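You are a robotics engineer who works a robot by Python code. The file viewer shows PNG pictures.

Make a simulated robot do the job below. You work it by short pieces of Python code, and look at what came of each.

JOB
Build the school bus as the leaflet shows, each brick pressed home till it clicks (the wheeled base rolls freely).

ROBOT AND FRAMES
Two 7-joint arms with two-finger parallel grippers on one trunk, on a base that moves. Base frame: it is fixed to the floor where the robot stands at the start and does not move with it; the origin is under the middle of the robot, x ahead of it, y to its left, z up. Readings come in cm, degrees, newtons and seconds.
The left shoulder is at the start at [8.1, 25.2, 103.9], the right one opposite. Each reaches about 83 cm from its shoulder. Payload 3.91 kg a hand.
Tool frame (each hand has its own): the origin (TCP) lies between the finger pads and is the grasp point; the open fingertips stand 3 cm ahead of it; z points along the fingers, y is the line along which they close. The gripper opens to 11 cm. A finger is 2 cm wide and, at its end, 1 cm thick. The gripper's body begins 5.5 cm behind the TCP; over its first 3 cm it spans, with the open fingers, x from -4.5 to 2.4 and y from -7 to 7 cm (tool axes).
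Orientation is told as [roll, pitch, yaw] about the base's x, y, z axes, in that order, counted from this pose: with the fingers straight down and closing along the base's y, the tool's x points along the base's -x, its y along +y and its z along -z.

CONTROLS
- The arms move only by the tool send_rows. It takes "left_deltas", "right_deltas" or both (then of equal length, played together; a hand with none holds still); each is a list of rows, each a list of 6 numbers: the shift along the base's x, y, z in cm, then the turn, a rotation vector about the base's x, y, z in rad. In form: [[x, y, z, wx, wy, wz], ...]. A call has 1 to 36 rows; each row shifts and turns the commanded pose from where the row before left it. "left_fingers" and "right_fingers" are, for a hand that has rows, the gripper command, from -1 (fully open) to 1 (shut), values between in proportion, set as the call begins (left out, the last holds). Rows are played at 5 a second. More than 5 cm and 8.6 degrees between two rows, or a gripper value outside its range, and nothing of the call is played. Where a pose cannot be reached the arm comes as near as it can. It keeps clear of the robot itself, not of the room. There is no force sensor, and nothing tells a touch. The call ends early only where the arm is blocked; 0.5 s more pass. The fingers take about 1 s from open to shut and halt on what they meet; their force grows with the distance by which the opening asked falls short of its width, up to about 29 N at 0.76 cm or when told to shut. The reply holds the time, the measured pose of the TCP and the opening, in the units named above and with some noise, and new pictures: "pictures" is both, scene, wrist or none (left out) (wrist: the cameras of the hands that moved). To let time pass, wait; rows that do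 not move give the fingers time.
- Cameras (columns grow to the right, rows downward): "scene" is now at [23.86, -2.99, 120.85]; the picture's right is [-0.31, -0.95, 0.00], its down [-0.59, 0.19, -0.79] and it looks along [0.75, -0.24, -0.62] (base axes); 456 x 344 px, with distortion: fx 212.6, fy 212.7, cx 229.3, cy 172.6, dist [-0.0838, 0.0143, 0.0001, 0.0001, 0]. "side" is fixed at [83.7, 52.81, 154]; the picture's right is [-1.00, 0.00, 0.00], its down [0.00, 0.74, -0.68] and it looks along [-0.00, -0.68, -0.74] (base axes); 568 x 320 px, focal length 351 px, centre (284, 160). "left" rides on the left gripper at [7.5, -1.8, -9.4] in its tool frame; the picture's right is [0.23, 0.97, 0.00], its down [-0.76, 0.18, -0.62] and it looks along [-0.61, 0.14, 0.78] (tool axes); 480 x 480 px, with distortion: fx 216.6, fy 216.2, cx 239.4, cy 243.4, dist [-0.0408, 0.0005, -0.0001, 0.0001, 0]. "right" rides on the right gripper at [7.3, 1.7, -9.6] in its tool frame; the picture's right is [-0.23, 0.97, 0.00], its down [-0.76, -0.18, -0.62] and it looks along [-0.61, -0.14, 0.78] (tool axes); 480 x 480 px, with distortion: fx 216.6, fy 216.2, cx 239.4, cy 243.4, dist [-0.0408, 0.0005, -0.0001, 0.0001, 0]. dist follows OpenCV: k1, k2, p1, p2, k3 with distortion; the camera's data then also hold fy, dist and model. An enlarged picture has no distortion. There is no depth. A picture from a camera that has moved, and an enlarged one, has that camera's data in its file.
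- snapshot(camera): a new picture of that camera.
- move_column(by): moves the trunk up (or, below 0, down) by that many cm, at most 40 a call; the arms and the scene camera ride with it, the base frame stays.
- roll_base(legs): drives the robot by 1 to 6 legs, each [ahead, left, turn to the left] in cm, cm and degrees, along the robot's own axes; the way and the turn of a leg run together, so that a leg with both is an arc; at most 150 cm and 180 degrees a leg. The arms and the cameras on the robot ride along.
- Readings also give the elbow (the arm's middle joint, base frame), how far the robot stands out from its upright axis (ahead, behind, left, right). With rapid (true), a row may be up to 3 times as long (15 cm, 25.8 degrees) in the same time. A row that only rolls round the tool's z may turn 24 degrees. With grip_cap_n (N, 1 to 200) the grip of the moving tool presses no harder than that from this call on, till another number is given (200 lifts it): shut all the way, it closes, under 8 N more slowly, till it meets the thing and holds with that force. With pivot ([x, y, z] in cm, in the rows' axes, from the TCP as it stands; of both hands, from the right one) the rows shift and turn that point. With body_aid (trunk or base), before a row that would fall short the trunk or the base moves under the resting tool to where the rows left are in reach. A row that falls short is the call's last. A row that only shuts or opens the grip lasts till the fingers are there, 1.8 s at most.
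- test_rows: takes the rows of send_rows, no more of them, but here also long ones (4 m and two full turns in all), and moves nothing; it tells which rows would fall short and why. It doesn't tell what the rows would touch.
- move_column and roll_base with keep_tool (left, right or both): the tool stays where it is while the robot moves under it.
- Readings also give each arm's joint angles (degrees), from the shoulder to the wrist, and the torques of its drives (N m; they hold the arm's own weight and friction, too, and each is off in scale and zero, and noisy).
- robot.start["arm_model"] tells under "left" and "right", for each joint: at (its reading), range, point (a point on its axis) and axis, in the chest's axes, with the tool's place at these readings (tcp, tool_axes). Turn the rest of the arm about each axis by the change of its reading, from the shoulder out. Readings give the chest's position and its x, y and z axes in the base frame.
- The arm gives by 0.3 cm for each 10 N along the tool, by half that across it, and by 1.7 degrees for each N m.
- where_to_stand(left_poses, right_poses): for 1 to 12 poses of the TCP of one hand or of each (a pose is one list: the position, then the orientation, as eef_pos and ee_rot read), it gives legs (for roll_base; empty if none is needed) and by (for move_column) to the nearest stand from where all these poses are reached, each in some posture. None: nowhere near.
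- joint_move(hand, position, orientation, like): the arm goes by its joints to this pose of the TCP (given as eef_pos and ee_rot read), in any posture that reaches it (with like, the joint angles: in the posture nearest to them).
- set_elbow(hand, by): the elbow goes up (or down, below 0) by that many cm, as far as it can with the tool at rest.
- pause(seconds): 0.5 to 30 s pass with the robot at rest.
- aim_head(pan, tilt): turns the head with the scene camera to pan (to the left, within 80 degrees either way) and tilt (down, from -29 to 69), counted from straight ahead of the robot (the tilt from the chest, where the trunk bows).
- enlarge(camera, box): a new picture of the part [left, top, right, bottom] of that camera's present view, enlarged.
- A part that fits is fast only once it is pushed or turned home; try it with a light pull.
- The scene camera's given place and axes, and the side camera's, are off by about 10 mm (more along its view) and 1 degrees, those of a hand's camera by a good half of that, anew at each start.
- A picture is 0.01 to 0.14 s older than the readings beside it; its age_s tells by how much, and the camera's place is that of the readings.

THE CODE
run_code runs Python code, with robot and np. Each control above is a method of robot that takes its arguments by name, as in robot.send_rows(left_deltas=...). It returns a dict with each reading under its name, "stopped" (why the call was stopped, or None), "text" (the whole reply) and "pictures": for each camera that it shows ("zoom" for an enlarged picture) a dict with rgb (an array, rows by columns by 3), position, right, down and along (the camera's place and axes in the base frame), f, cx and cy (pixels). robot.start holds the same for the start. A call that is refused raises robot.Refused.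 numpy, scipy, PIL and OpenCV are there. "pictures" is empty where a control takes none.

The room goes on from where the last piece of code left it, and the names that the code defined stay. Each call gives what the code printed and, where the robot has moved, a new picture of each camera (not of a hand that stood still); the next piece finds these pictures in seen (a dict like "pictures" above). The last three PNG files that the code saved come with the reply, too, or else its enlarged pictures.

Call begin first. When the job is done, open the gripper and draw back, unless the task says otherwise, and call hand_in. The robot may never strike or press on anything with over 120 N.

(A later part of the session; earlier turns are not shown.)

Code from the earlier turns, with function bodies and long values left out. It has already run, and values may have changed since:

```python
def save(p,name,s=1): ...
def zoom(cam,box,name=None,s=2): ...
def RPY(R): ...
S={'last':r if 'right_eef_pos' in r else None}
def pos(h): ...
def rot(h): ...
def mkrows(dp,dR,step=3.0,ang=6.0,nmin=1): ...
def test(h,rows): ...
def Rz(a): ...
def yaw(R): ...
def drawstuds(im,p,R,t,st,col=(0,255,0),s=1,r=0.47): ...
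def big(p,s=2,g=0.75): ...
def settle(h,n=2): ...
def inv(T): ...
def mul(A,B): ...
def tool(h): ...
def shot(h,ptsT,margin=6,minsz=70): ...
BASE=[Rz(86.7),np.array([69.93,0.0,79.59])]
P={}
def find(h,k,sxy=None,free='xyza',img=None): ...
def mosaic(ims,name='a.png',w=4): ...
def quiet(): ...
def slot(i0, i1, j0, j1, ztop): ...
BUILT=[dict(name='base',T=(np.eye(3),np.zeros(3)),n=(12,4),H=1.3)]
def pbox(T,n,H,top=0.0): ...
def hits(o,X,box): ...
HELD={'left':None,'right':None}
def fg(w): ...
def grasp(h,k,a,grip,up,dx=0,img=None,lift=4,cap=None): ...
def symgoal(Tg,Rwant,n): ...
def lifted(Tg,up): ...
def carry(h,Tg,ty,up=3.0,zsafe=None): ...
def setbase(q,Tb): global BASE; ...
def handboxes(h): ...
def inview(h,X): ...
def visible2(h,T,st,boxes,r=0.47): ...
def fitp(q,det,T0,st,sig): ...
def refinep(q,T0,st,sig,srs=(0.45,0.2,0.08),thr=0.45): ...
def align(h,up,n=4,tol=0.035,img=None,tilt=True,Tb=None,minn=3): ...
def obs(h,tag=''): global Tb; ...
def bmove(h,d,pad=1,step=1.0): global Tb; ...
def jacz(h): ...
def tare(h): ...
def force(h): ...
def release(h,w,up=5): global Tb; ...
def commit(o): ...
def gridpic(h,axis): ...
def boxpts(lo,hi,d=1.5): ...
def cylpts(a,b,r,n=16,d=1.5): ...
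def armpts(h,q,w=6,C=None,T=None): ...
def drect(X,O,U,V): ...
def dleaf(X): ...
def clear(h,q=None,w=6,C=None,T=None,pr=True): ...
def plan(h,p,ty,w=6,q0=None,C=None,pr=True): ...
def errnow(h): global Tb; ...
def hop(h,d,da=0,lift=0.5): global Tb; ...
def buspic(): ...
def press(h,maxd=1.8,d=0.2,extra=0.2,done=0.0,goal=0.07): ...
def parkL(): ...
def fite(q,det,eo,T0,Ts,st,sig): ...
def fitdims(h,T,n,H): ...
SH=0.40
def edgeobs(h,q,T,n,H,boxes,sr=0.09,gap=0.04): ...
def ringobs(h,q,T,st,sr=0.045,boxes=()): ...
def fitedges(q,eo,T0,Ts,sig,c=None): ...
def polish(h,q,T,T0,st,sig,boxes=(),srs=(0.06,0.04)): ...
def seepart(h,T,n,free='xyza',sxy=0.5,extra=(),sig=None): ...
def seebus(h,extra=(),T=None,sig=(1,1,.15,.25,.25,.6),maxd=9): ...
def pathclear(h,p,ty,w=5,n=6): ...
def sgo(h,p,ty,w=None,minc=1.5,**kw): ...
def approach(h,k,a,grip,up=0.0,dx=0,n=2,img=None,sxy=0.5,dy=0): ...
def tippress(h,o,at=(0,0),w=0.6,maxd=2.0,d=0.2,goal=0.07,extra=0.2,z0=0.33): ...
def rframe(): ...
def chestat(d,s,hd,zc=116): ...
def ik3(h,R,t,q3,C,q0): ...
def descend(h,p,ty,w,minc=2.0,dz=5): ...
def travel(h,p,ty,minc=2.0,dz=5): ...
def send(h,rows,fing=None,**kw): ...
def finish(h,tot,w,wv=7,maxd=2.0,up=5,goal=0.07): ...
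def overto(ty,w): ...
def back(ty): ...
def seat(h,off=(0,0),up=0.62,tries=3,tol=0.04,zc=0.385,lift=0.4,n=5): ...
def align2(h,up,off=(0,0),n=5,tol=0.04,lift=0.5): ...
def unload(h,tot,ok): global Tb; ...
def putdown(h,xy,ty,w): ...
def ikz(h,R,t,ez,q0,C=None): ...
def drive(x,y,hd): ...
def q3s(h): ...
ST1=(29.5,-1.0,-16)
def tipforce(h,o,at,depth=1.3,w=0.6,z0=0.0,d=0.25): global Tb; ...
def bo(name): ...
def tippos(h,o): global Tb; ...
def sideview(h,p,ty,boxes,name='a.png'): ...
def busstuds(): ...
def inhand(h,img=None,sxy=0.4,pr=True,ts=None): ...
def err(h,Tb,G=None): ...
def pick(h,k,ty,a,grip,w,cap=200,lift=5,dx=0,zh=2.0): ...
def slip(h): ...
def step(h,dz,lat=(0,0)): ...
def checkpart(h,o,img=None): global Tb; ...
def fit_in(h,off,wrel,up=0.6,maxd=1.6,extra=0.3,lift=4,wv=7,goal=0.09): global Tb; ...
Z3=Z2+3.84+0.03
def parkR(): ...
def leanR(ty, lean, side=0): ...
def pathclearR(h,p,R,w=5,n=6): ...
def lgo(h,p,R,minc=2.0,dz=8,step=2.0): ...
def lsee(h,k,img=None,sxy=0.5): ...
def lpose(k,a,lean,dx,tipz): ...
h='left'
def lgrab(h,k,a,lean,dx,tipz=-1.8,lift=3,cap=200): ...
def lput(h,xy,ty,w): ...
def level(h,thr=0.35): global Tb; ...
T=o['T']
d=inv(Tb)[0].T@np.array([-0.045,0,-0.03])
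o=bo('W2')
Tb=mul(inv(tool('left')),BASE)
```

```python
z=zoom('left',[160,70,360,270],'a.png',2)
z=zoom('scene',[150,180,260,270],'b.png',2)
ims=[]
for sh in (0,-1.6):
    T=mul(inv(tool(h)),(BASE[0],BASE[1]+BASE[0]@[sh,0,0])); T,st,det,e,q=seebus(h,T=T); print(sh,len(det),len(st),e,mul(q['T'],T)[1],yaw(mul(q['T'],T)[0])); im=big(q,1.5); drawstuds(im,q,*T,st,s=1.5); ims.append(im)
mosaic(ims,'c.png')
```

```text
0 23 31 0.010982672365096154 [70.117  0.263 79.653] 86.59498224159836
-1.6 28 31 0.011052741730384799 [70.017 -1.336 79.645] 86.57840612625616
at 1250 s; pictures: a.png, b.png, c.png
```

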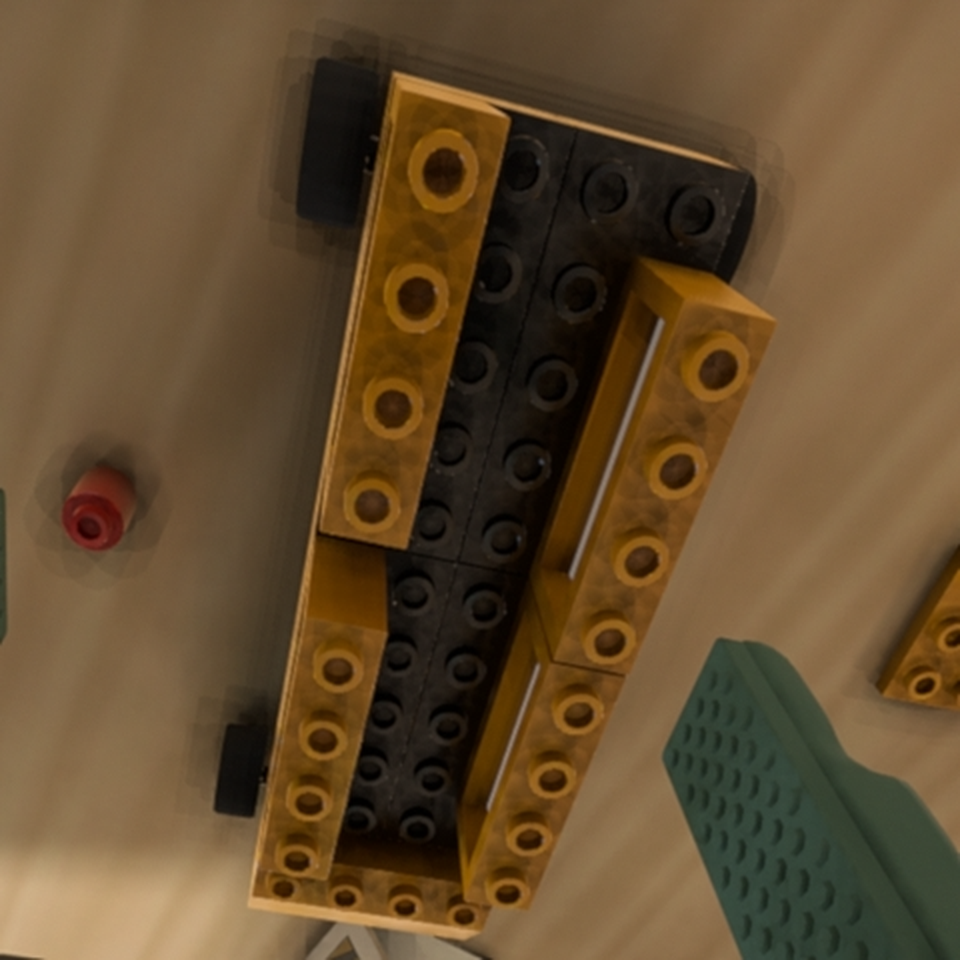

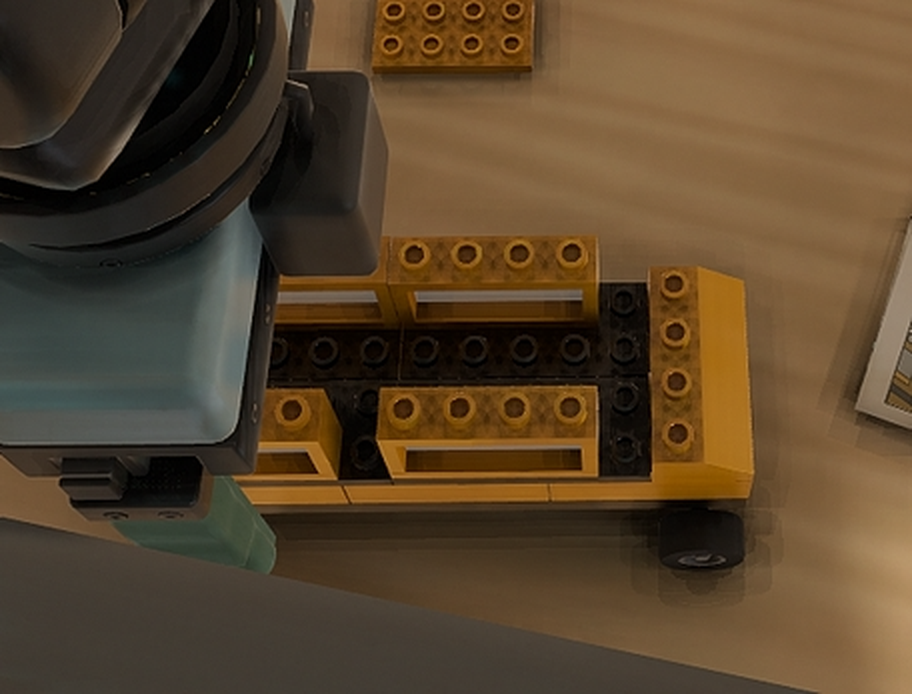

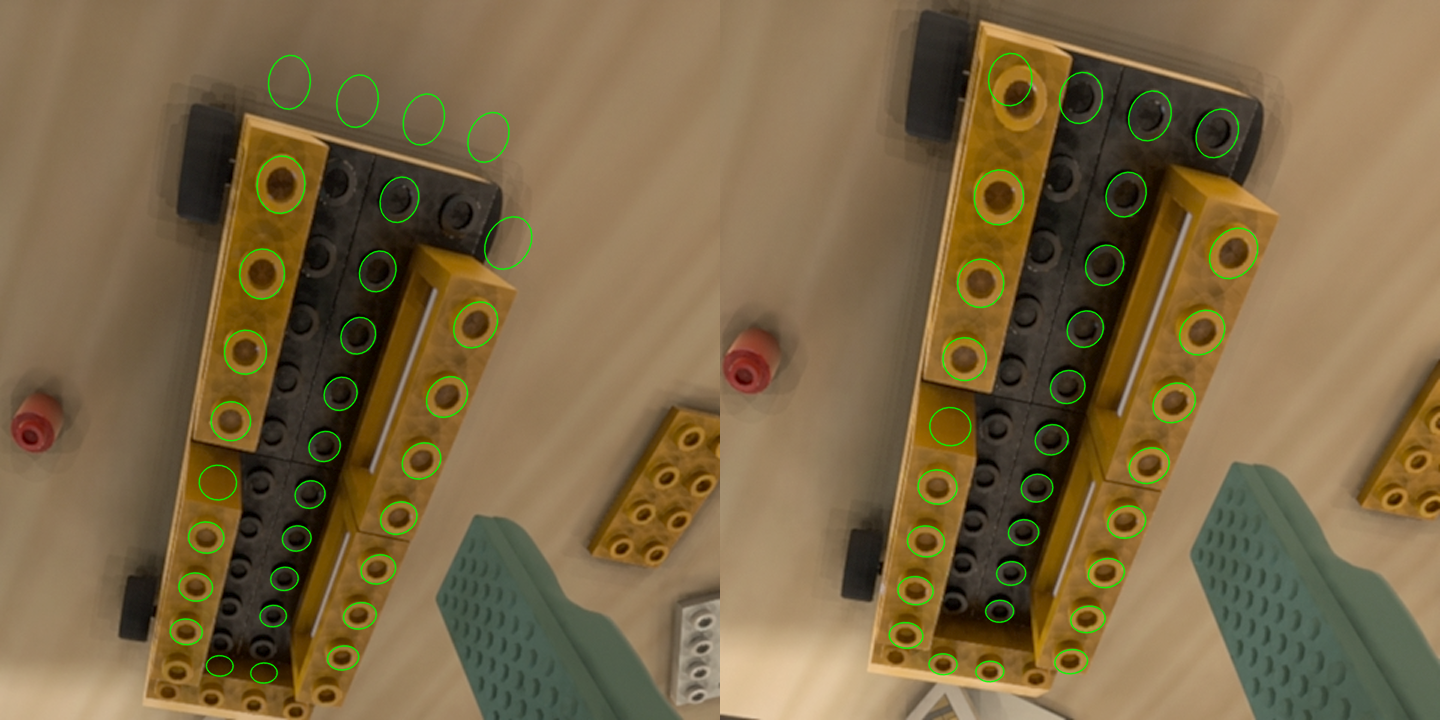

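```python
BASE=[Rz(86.58),np.array([70.02,-1.40,79.59])]
b=[b for b in BUILT if b['name']=='W2'][0]; b['T']=(b['T'][0],np.array([6.4,2.4,6.42]))
Tb=None; T,st,det,e,q=seebus(h); print(len(det),len(st),e); setbase(q,T); print(BASE)
by=yaw(BASE[0])
def holdpose(x,y,z,lean=42):
    R=leanR(yaw(BASE[0])-90,0,lean); c=BASE[1]+BASE[0]@[x,y,z]
    low=R[:,1]*(1.0 if R[2,1]<0 else -1.0)
    return c-low-R[:,2]*3,R
p,R=holdpose(0,2.4,6.42); print(p,np.round(R,2),RPY(R))
c,qr,e=plan('right',np.round(p,1),np.round(RPY(R),1),0.2)
pl=BASE[1]+BASE[0]@[6.4,2.4,6.42-1.7+3]; c,ql,e=plan('left',np.round(pl,1),by-180,1.5)
from scipy.spatial import cKDTree
def armgap(ql,qr,wl,wr):
    A=armpts('left',ql,wl); B=armpts('right',qr,wr); o=[]
    for a,X in A.items():
        t=cKDTree(X)
        for b_,Y in B.items(): o.append((round(float(t.query(Y)[0].min()),1),a,b_))
    return sorted(o)[:4]
print(armgap(ql,qr,1.5,0.2))
print(test('right',mkrows(p+[0,0,6]-pos('right'),R@rot('right').T)))
```

```text
30 30 0.01096623305570813
[array([[ 0.06 , -0.998,  0.   ],
       [ 0.998,  0.06 ,  0.   ],
       [ 0.   ,  0.   ,  1.   ]]), array([70.011, -1.33 , 79.59 ])]
[67.54  -2.449 88.909] [[-1.    0.04  0.04]
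 [ 0.06  0.74  0.67]
 [ 0.    0.67 -0.74]] [42.     0.    -3.417]
[67.5 -2.4 88.9] [42.   0.  -3.4] ik err 0.0  clear leaf 4.6 elbow wall 31.9 elbow table 13.2 body [  88.   21.  -88.  119. -110.   54.  -98.]
[68.   5.2 87.3] -93.4171887560243 ik err 0.0  clear leaf 19.9 body wall 39.0 body table 16.8 body [ 90.  46. -87. 140.  68. -94.  15.]
[(2.7, 'body', 'body'), (3.6, 'fing', 'fing'), (4.3, 'body', 'fing'), (7.0, 'body', 'cam')]
every row is in reach
at 1250 s; pictures: scene, side, 2736_zoom.png
```

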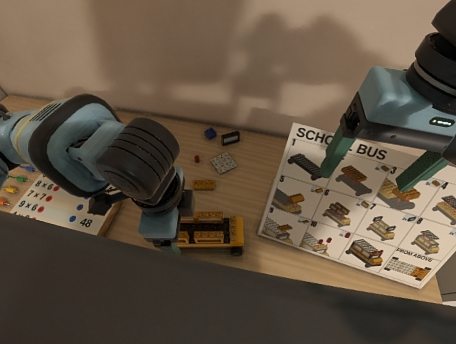

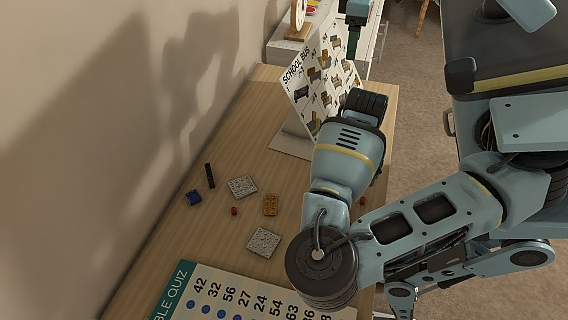

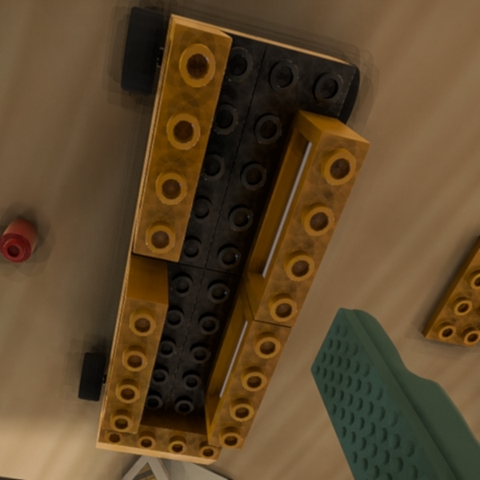

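```python
h='left'; P['W2']['t']=BASE[1]+BASE[0]@[6.4,2.4,6.42]; P['W2']['yaw']=by
send(h,[[0]*6]*2,fg(3.4)); travel(h,P['W2']['t']+[0,0,3+1.5],by-180); settle(h,1)
up=1.5+1.3+SH-0.2
approach(h,'W2',0,1.3,up=up,n=1)
send(h,mkrows([0,0,-(up-0.3)],np.zeros(3),1.2)+[[0]*6])
T=approach(h,'W2',0,1.3,0,0,n=3,sxy=0.3)
send(h,[[0]*6]*3,1,grip_cap_n=200); print(S['last'][h+'_grip_width'])
BUILT[:]=[b for b in BUILT if b['name']!='W2']
HELD[h]=dict(name='W2',n=(4,1),H=3.84,T=T); ims=[]; inhand(h,ims); o=HELD[h]
o['G']=symgoal(slot(0,3,0,0,Z3),BASE[0].T@rot(h)@o['T'][0],o['n']); Tb=None; print(errnow(h),S['nd'],len(S['st'])); ims.append(buspic()); mosaic(ims); setbase(S['q'],Tb); print(BASE[1])
```

```text
travel min clear [20.674 38.936 19.94 ] [92.5, 45.6, -82.5, 142.1, 73.9, -96.7, 16.3] 3.39
  W2 4 off [ 0.042 -0.032  0.188] [-0.101  0.005 -0.199] 0.006
  W2 4 off [-0.045 -0.025 -0.02 ] [-0.001  0.003  0.353] 0.007
  W2 4 off [-0.01   0.087  0.29 ] [-0.099  0.003  0.36 ] 0.007
  W2 4 off [-0.012 -0.051  0.03 ] [0.001 0.002 0.022] 0.006
1.47
  held 3 53 [ 0.009 -0.044  1.285] ang [0.064 0.258 0.078] 0.009 w 1.47
(array([0.05 , 0.01 , 0.088]), array([-0.021, -0.272, -0.062])) 5 5
[70.029 -1.321 79.59 ]
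at 1256 s; pictures: scene, left, side, a.png
```

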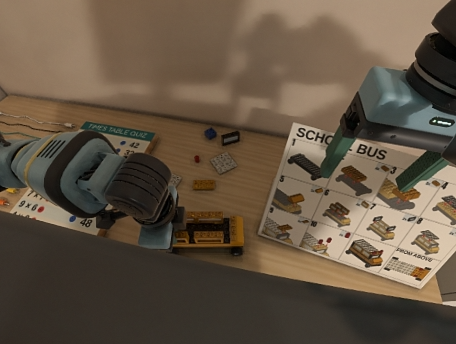

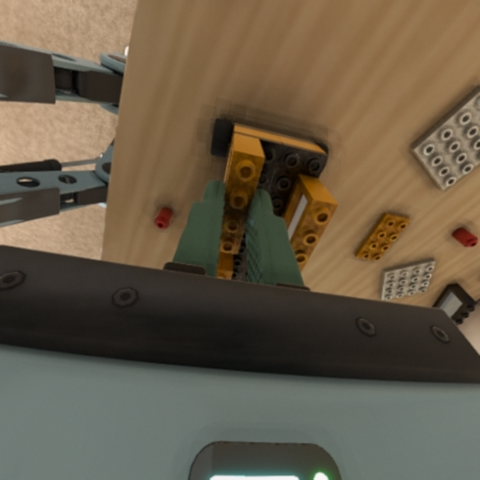

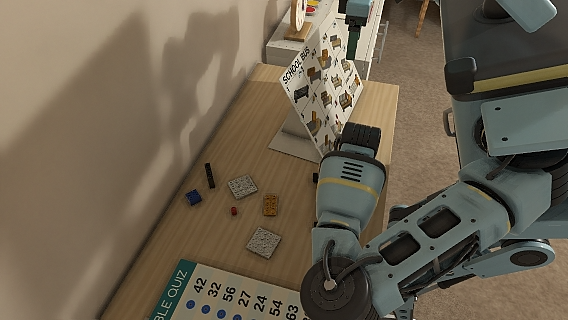

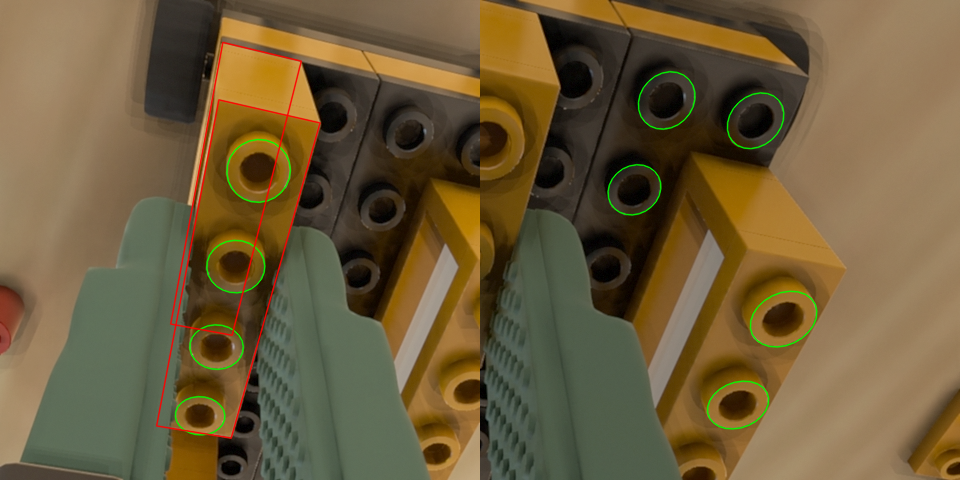

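```python
def gapnow(): L=S['last']; return armgap(np.array(L['left_joint angles']),np.array(L['right_joint angles']),L['left_grip_width'],L['right_grip_width'])[:2]
def zero_err(h,off=(0,0,0),n=3):
    dp=np.mean([errnow(h)[0] for i in range(n)],0); o=HELD[h]; o['T']=(o['T'][0],o['T'][1]-Tb[0]@(dp-np.array(off))); print('  bias',dp,'->',o['T'][1])
HELD['left']['frozen']=True; zero_err('left',(0,0,0.03))
send('right',[[0]*6]*3,fg(0.0))
p,R=holdpose(0,2.4,6.42)
lgo('right',p+[-3,-12,14],leanR(-8,0,25),dz=5); print(gapnow()); q3s('right')
lgo('right',p+[-1,-6,7],R,dz=4); print(gapnow()); q3s('right'); clear('right',w=0); quiet()
```

```text
bias [0.048 0.005 0.085] -> [-0.039 -0.04   1.34 ]
  lgo min clear [ 9.3 32.8 29.6] [110.3, 35.3, -76.1, 134.5, -85.4, 75.8, -88.3] 0.0
[(13.3, 'body', 'fing'), (14.1, 'wrist', 'body')]
[ 64. -15. 103.] [110.  35. -76. 134. -85.  76. -88.] [ 57. -52. 114.]
  lgo min clear [ 5.9 32.7 20.4] [94.9, 31.8, -80.7, 128.2, -97.7, 58.0, -99.4] 0.0
[(6.2, 'body', 'fing'), (9.4, 'wrist', 'body')]
[67. -8. 96.] [ 95.  32. -81. 128. -98.  58. -99.] [ 57. -50. 106.]
  clear leaf 5.9 elbow wall 32.7 elbow table 20.4 body [ 95.  32. -81. 128. -98.  58. -99.]
at 1264 s; pictures: scene, right, side
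```

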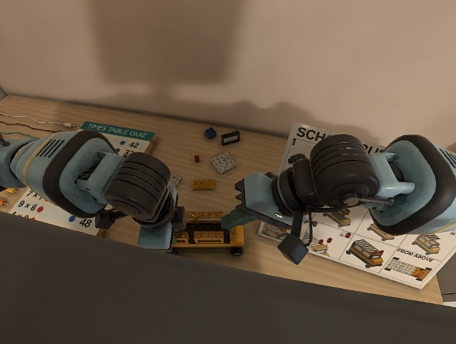

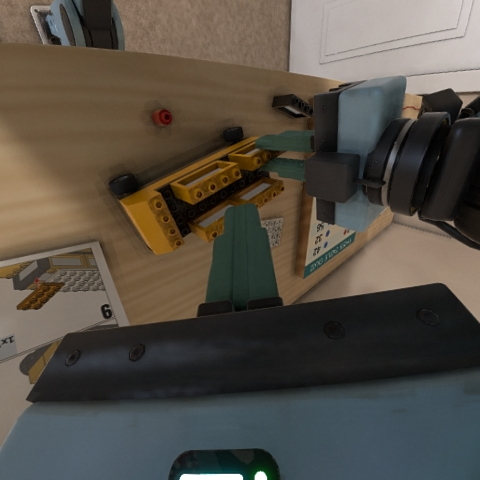

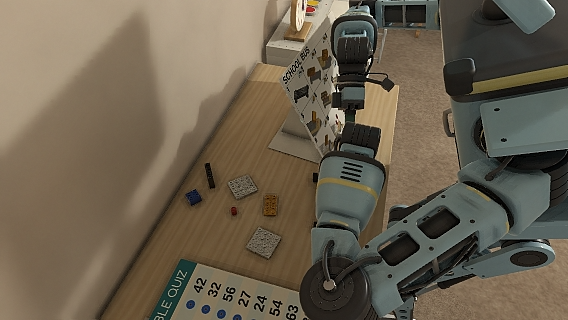

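```python
lgo('right',p+[0,-2,3],R,dz=3); print(gapnow())
lgo('right',p+[0,0,1.2],R,dz=3); settle('right',2); print(gapnow()); q3s('right'); clear('right',w=0)
def seebus_r(h,extra=()):
    T=mul(inv(tool(h)),BASE); ex=[pbox(mul(T,o['G']),o['n'],o['H'],0.3) for o in extra]
    return seebus(h,T=T,extra=ex)
T,st,det,e,q=seebus_r('right',[HELD['left']]); print(len(det),len(st),e); ti=inv(T); print('tip in bus',ti[0]@[0,0,3]+ti[1],'low edge',ti[0]@[0,-1,3]+ti[1])
im=big(q,1.5); drawstuds(im,q,*T,st,s=1.5); save(im,'a.png'); z=zoom('right',[130,70,370,310],'b.png',1.6)
```

```text
lgo min clear [ 4.8 31.9 16.3] [90.8, 24.8, -84.6, 122.6, -105.6, 55.7, -98.1] 0.0
[(4.0, 'body', 'fing'), (4.9, 'body', 'body')]
  lgo min clear [ 4.5 31.7 14.6] [89.1, 21.5, -86.1, 119.7, -108.7, 55.0, -97.4] 0.0
[(2.9, 'body', 'body'), (3.7, 'body', 'fing')]
[68. -3. 90.] [  89.   22.  -86.  120. -109.   55.  -97.] [ 59. -45. 102.]
  clear leaf 4.5 elbow wall 31.7 elbow table 14.6 body [  89.   22.  -86.  120. -109.   55.  -97.]
14 14 0.009504788753922605
tip in bus [0.563 2.215 8.395] low edge [-0.182  2.221  7.728]
at 1268 s; pictures: scene, right, side, a.png, b.png
```

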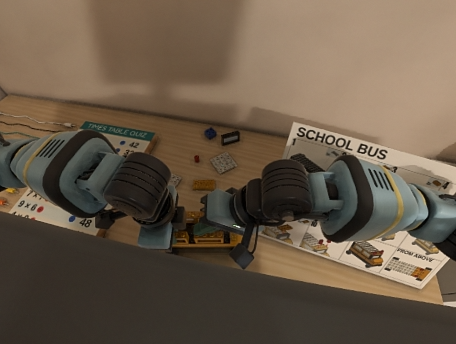

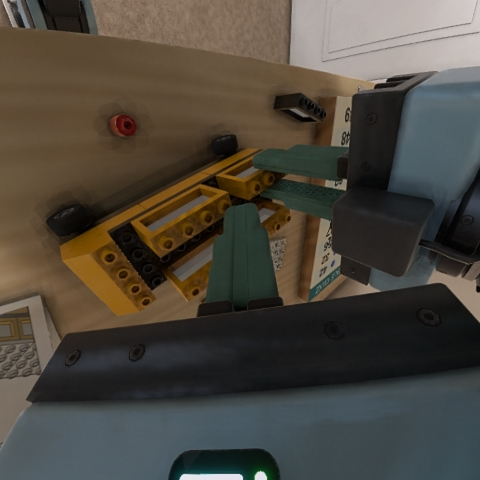

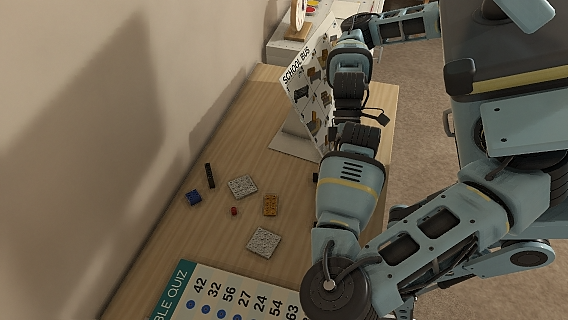

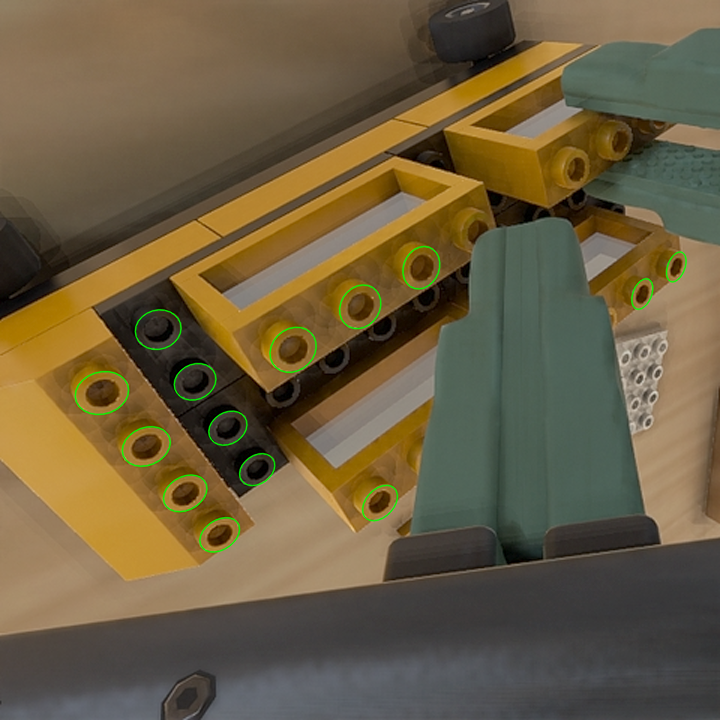

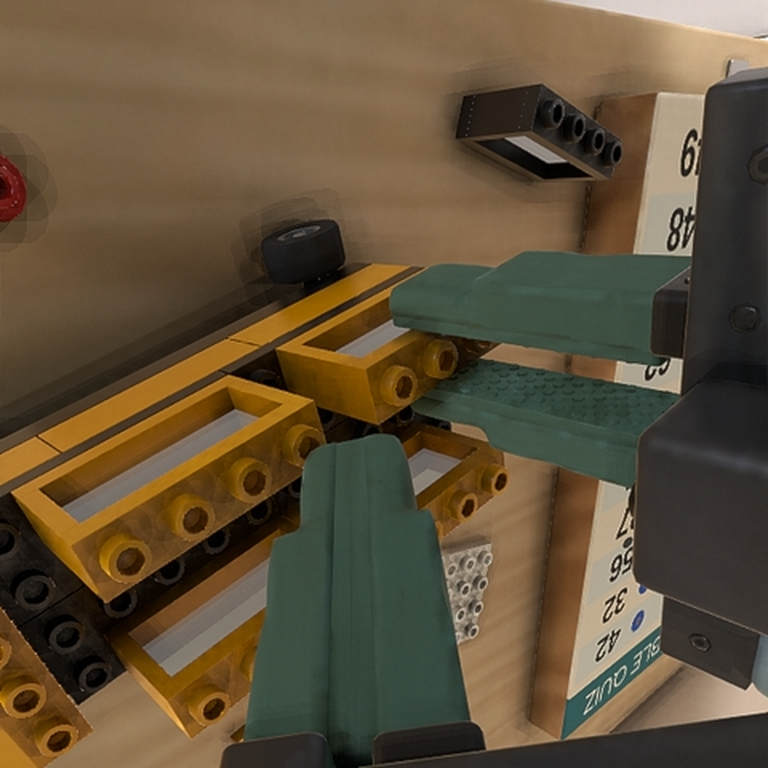

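```python
def rtip():
    T,st,det,e,q=seebus_r('right',[HELD['left']] if HELD['left'] else []); ti=inv(T); return np.round(ti[0]@[0,0,3]+ti[1],2)
send('right',[list(BASE[0]@[0.0,0.1,-0.8])+[0,0,0],[0]*6]); tare('right'); print(rtip())
rdown=0
for i in range(12):
    send('right',[[0,0,-0.25,0,0,0],[0]*6]); rdown+=0.25; F=force('right'); print(rdown,round(F),rtip())
    if F>21: break
print(errnow('left'))
z=zoom('right',[130,70,370,310],'a.png',1.6)
```

```text
[0.57 2.29 7.58]
0.25 -1 [0.56 2.31 7.36]
0.5 -1 [0.57 2.31 7.14]
0.75 -1 [0.67 2.33 6.81]
1.0 1 [0.67 2.34 6.72]
1.25 7 [0.61 2.34 6.66]
1.5 13 [0.6  2.34 6.65]
1.75 17 [0.6  2.34 6.66]
2.0 23 [0.6  2.35 6.66]
(array([0.005, 0.011, 0.033]), array([-0.207, -0.294, -0.087]))
at 1273 s; pictures: scene, right, side, a.png
```

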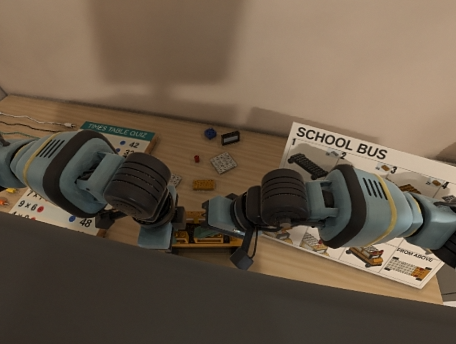

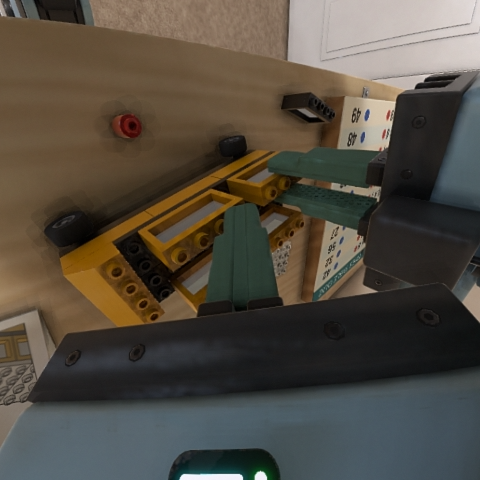

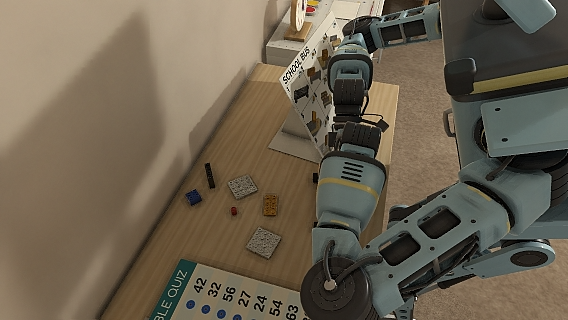

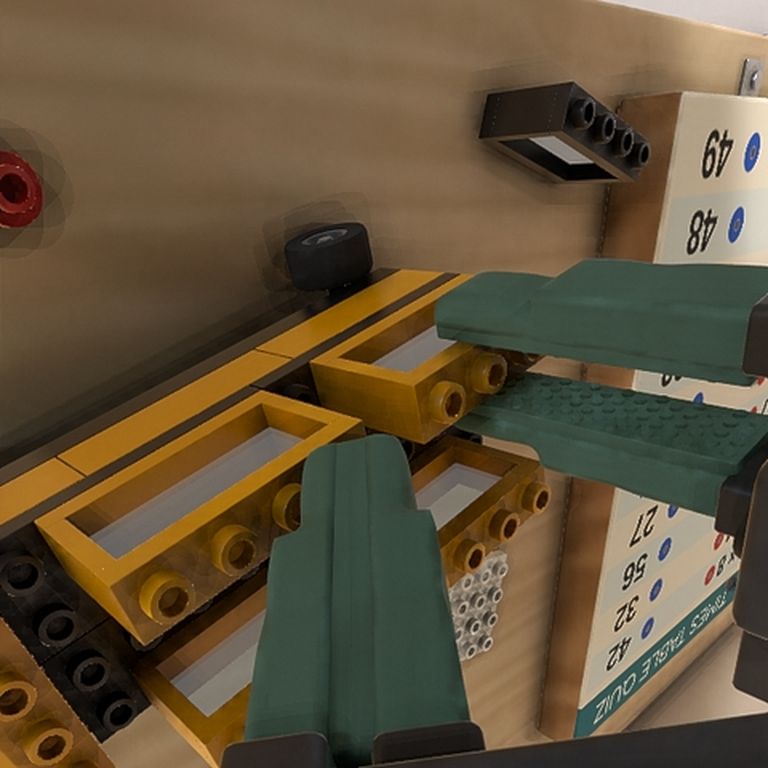

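```python
h='left'; tare(h); z0=pos(h)[2]; pulled=0
for i in range(7):
    dp,da=step(h,0.2); pulled+=0.2; print('    z',round(pos(h)[2]-z0,2),'Fr',round(force('right')))
    if dp[2]>0.45: break
z=zoom('right',[130,70,370,310],'a.png',1.6)
```

```text
+0.20 hz1.34 F-4 n6 [0.   0.01 0.03] [-0.2 -0.3 -0.1]
    z 0.07 Fr 23
  +0.20 hz1.34 F-10 n6 [0.   0.02 0.1 ] [-0.1 -0.5 -0. ]
    z 0.04 Fr 22
  +0.20 hz1.34 F1 n5 [-0.2  -0.07  0.56] [-0.1 -0.2 -0. ]
    z 0.46 Fr 23
at 1275 s; pictures: scene, left, side, a.png
```

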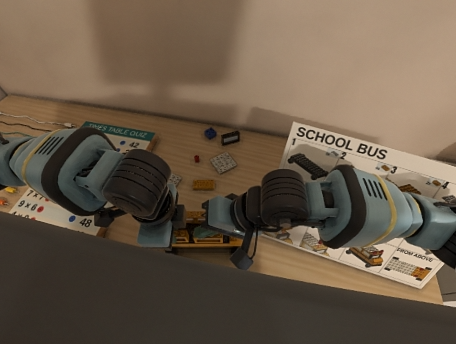

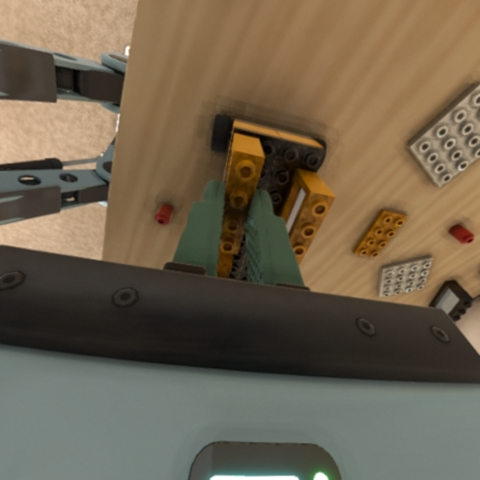

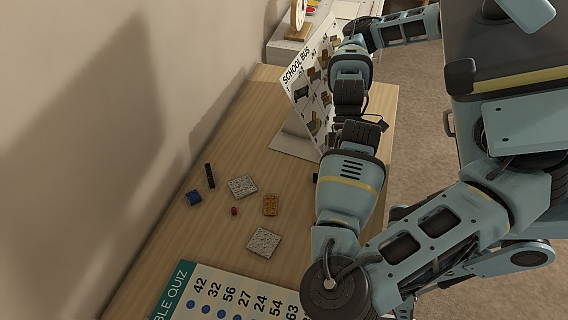

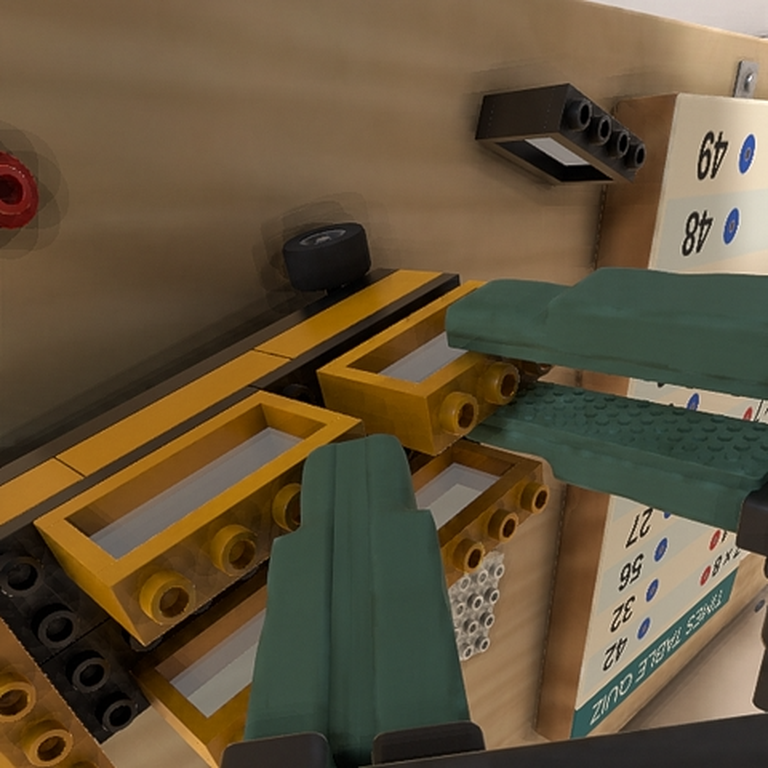

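```python
bmove(h,[0.1,0,0.5])
send('right',[[0,0,0.2,0,0,0]]*7+[[0,0,0.6,0,0,0]]*2+[[0]*6]); print(rtip())
lgo('right',p+[-1,-6,6],R,dz=4); print(gapnow())
def errnow(h):
    global Tb
    T0=Tb; Tb,st,det,e,q=seebus(h,T=Tb)
    if len(det)<0.78*len(st) or e>0.04:
        best=(2*len(det)-len(st) if e<0.04 else -99,0,Tb,st,det,e,q)
        Tc=T0 if T0 is not None else mul(inv(tool(h)),BASE)
        for sh in (-1.6,-0.8,0.8,1.6):
            r=seebus(h,T=(Tc[0],Tc[1]+Tc[0]@[sh,0,0])); sc=2*len(r[2])-len(r[1]) if r[3]<0.04 else -99
            if sc>best[0]+1: best=(sc,sh,*r)
        if best[1]!=0:
            _,sh,T2,st,det,e,q=best; moved=np.linalg.norm(T2[1]-Tb[1]); Tb=T2
            if moved>0.3: S['q']=q; S['st']=st; S['nd']=len(det); setbase(q,Tb); raise RuntimeError(f'bus has moved by {sh}: {len(det)}/{len(st)}')
    if len(det)<3 or e>0.04: raise RuntimeError(f'poor bus fit {len(det)}/{len(st)} {e}')
    S['q']=q; S['st']=st; S['nd']=f'{len(det)}/{len(st)}'
    return err(h,Tb)
o=HELD[h]; o['G']=symgoal(slot(1,4,0,0,Z3),o['G'][0],o['n']); print(errnow(h),S['nd']); setbase(S['q'],Tb); print(BASE[1])
align2(h,0.85,(0.25,0),n=2,tol=0.08); save(buspic(),'a.png'); z=zoom('right',[130,70,370,310],'b.png',1.6)
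```

```text
[0.69 2.4  8.2 ]
  lgo min clear [ 4.9 32.2 16.7] [93.9, 32.3, -81.5, 128.3, -99.0, 56.9, -100.2] 0.0
[(6.4, 'body', 'fing'), (9.5, 'body', 'body')]
(array([ 1.658, -0.131,  1.062]), array([-0.03 , -0.242, -0.019])) 5/5
[70.055 -1.32  79.59 ]
  align it2 n9/9 [ 0.159 -0.034  0.833] [ 0.038 -0.268 -0.038]
at 1282 s; pictures: scene, right, left, side, a.png, b.png
```

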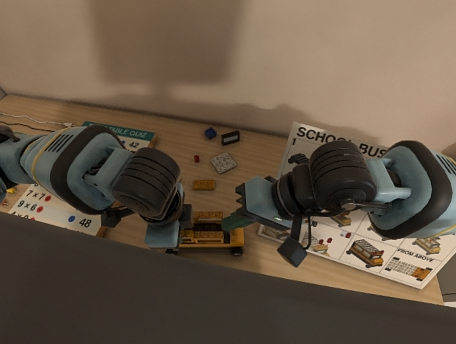

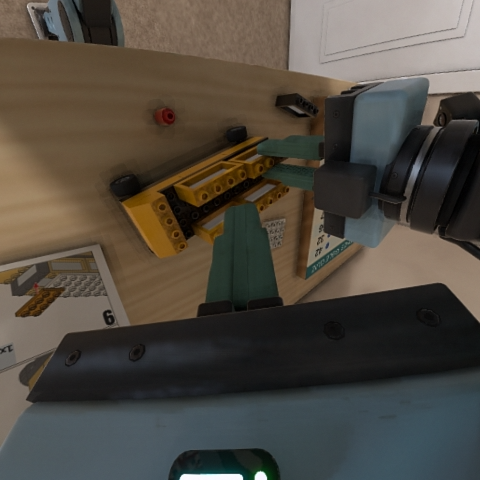

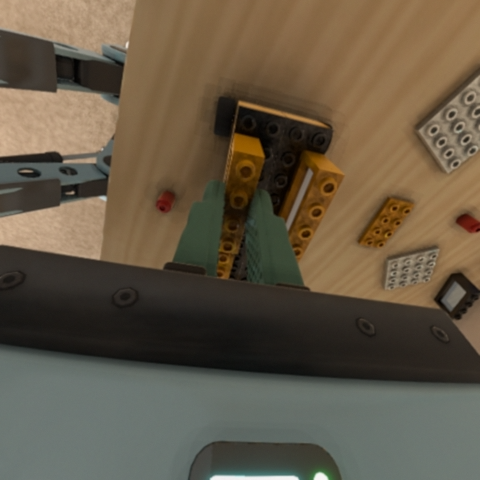

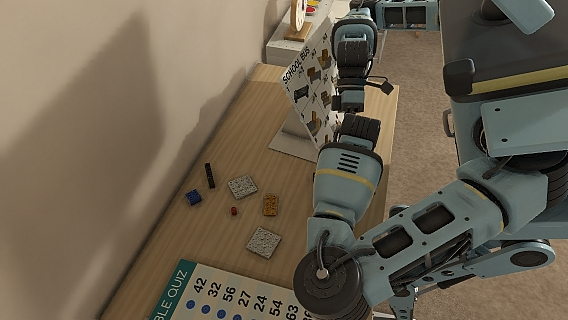

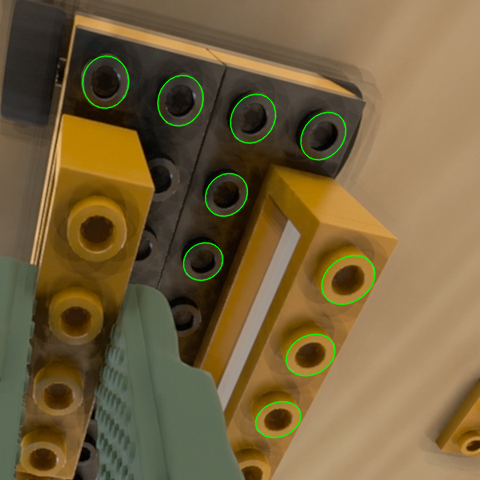

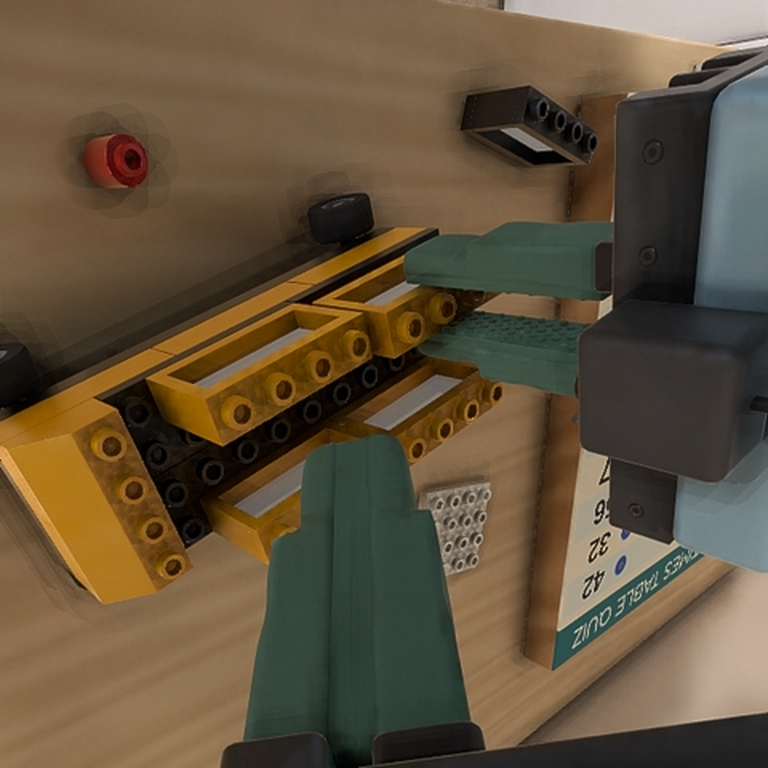

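```python
ok,tot=seat(h,(0.04,0),up=0.62,tries=2,tol=0.055,n=3); print(ok,tot); save(buspic(),'a.png'); setbase(S['q'],Tb); print(BASE[1])
```

```text
align it1 n9/9 [0.038 0.046 0.627] [ 0.045 -0.212 -0.067]
  -0.15 hz1.34 F1 n11/11 [0.03 0.04 0.52] [ 0.  -0.2 -0.1]
  -0.15 hz1.34 F3 n10/10 [-0.01  0.    0.36] [-0.1 -0.2 -0. ]
  -0.15 hz1.34 F5 n10/10 [-0.01 -0.    0.33] [-0.1 -0.2 -0. ]
  -0.15 hz1.34 F8 n10/10 [-0.    0.    0.32] [-0.1 -0.2 -0.1]
True 0.3134570208347785
[70.124 -1.201 79.59 ]
at 1285 s; pictures: scene, left, side, a.png
```

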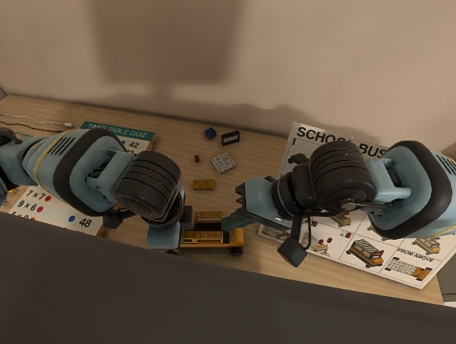

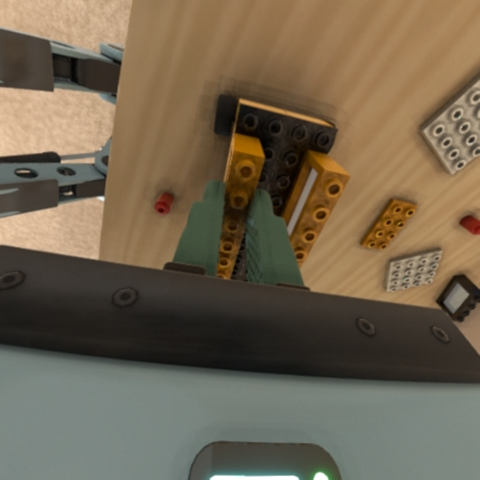

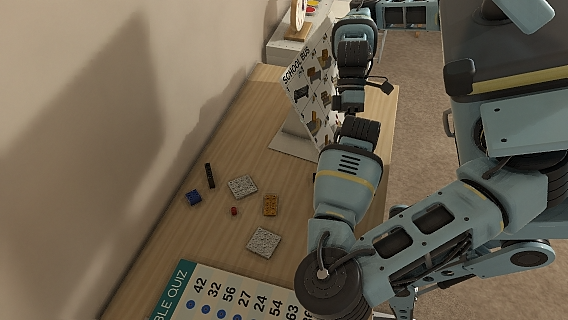

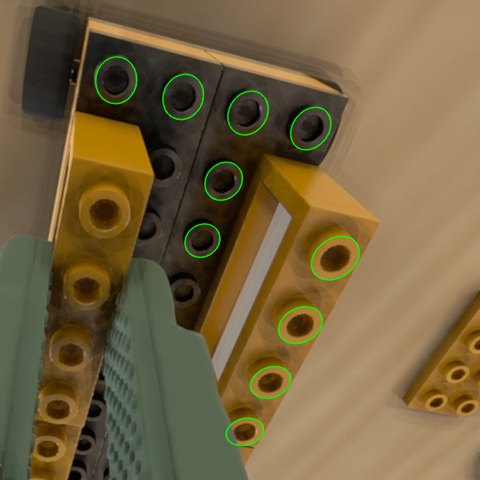

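```python
def press_home(h,tot,wrel,maxd=1.7,extra=0.45,goal=0.09,lift=4,wv=7,F0=0.08):
    global Tb
    ok,tot=press(h,done=tot,maxd=maxd,extra=extra,goal=goal); print(ok,round(tot,2)); unload(h,tot+F0,ok)
    if not ok: return None
    o=release(h,wrel,up=lift); send(h,[[0]*6]*3,fg(wv)); Tb=None; ims=[]; dp,da=checkpart(h,o,ims)
    if abs(dp[2])<0.1 and np.abs(dp[:2]).max()<0.1: commit(o); print('committed',o['name'])
    T,st,det,e,q=seebus(h); print('  all studs',len(det),len(st),round(e,3)); im=big(q,1); drawstuds(im,q,*T,st); ims.append(im); mosaic(ims)
    return o
o=press_home(h,tot,3.2,F0=0.12)
T=mul(inv(tool('right')),BASE)
def rshots(h,boxes,name='b.png',s=1.5):
    T=mul(inv(tool(h)),BASE); ims=[]
    for (x0,x1,y,z0,z1) in boxes:
        q=shot(h,T[1]+np.array([[x,y,z] for x in (x0,x1) for z in (z0,z1)])@T[0].T); ims.append(big(q,s,0.6))
    save(np.hstack(ims),name)
rshots('right',[(-9,1,3.2,-1,6),(0,10,3.2,-1,6)])
```

```text
-0.20 hz1.34 F10 n10/10 [0.   0.01 0.14] [ 0.  -0.1 -0.1]
  -0.20 hz1.34 F10 n10/10 [-0.01  0.    0.02] [-0.1 -0.1 -0.1]
  -0.45 hz1.34 F25 n10/10 [-0.01  0.01  0.02] [-0.  -0.1 -0.1]
True 1.16
  unloaded F 1
  check W2 bus 23/23 e0.012 part 4 e0.006 [0.02  0.001 0.072] [-0.002 -0.713 -0.058] BASE [70.068 -1.103] 86.7
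committed W2
  all studs 27 27 0.01
at 1291 s; pictures: scene, left, side, a.png, b.png
```

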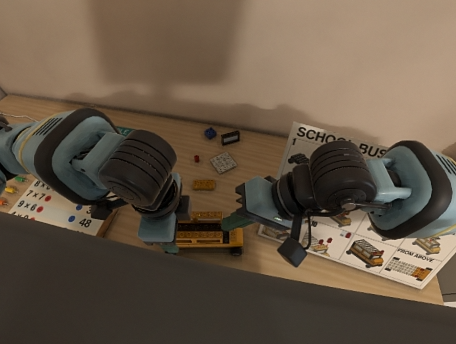

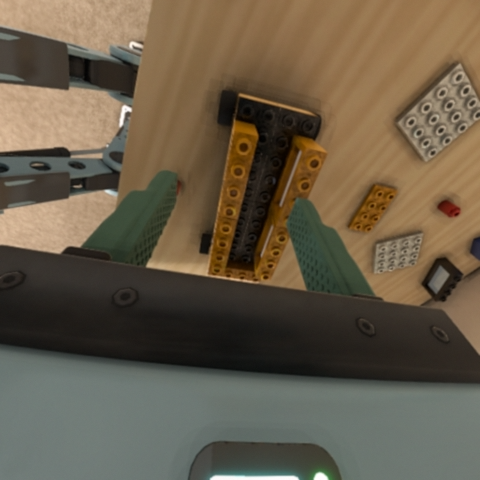

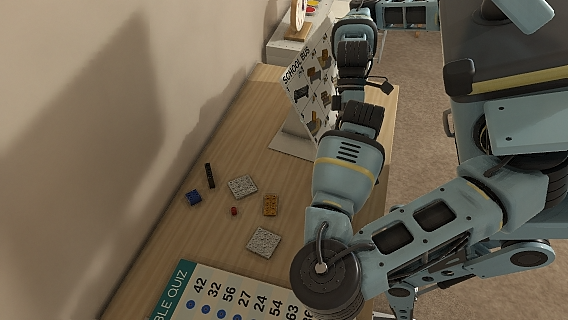

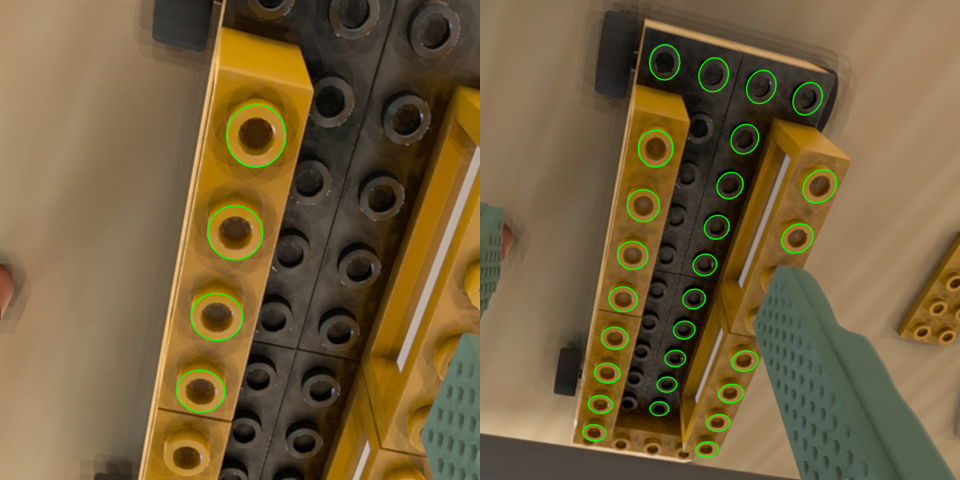

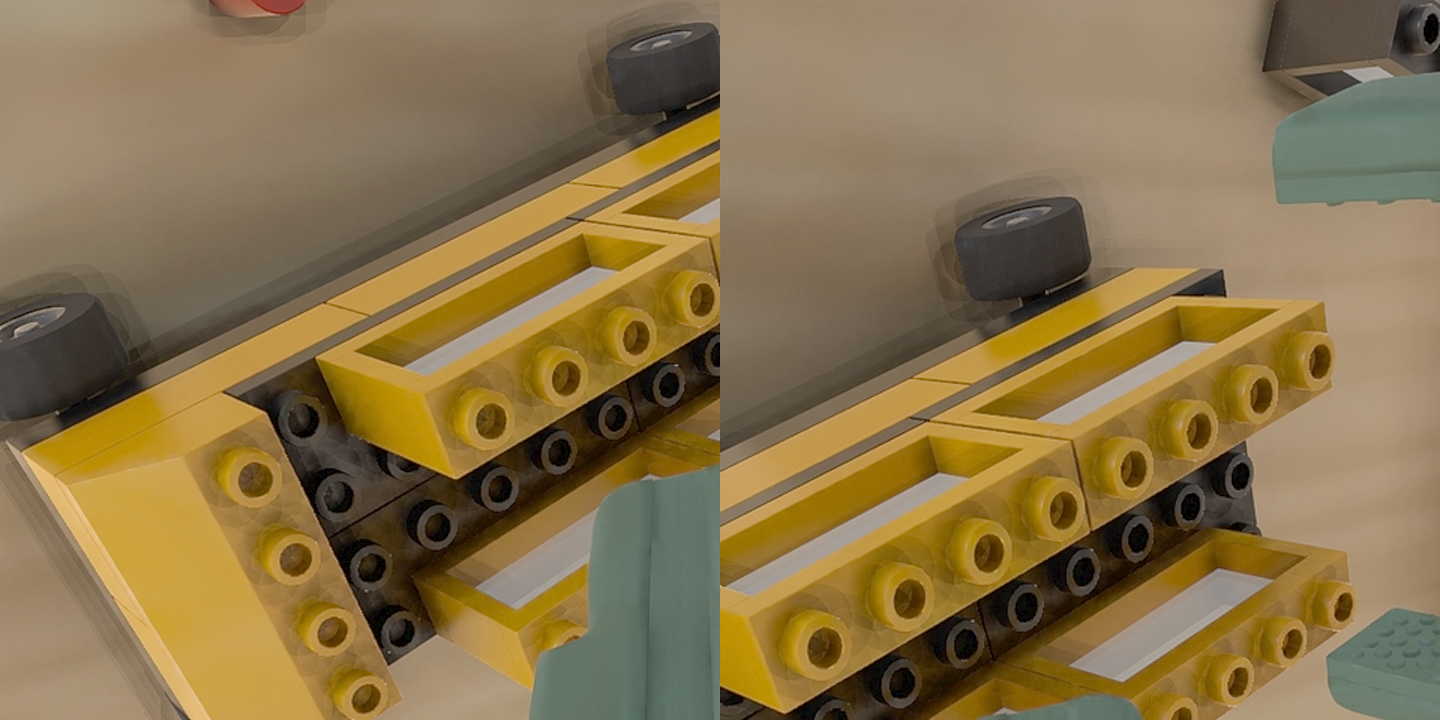

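```python
lgo('right',[62,-18,104],leanR(-10,0,20),dz=5); Rr,tr=rframe(); lgo('right',tr+Rr@[35,-13,112],leanR(yaw(Rr),0,0),dz=6); send('right',[[0]*6]*2,fg(9))
h='left'; travel(h,[73,10,97],-93,dz=8)
drive(*ST1); q3s(h); ims=[]
travel(h,[69,17,94],-93,dz=8); settle(h,2)
R_,t_,det,q=find(h,'KW1',img=ims); mosaic(ims)
```

```text
lgo min clear [ 6.9 33.2 23.1] [113.8, 40.6, -74.5, 139.5, -81.0, 79.9, -85.7] 0.0
  lgo min clear [14.6 33.2 34.7] [127.4, 36.8, -74.7, 124.4, -68.1, 102.8, -88.9] 0.0
  travel min clear [23.106 35.555 23.524] [97.9, 56.8, -71.8, 139.4, 87.5, -99.8, 3.4] 6.97
at [29.32, -0.88, -15.6] [33.08, -1.82, 116.92]
[67. 12. 97.] [  98.   57.  -72.  139.   87. -100.    4.] [ 68.  42. 111.]
  travel min clear [32.695 41.482 23.417] [92.4, 68.6, -72.4, 139.2, 82.3, -94.2, -8.4] 6.97
KW1 4 / 4 [67.025 20.079 80.284] 56.0 e 0.003
at 1303 s; pictures: scene, right, left, side, a.png
```

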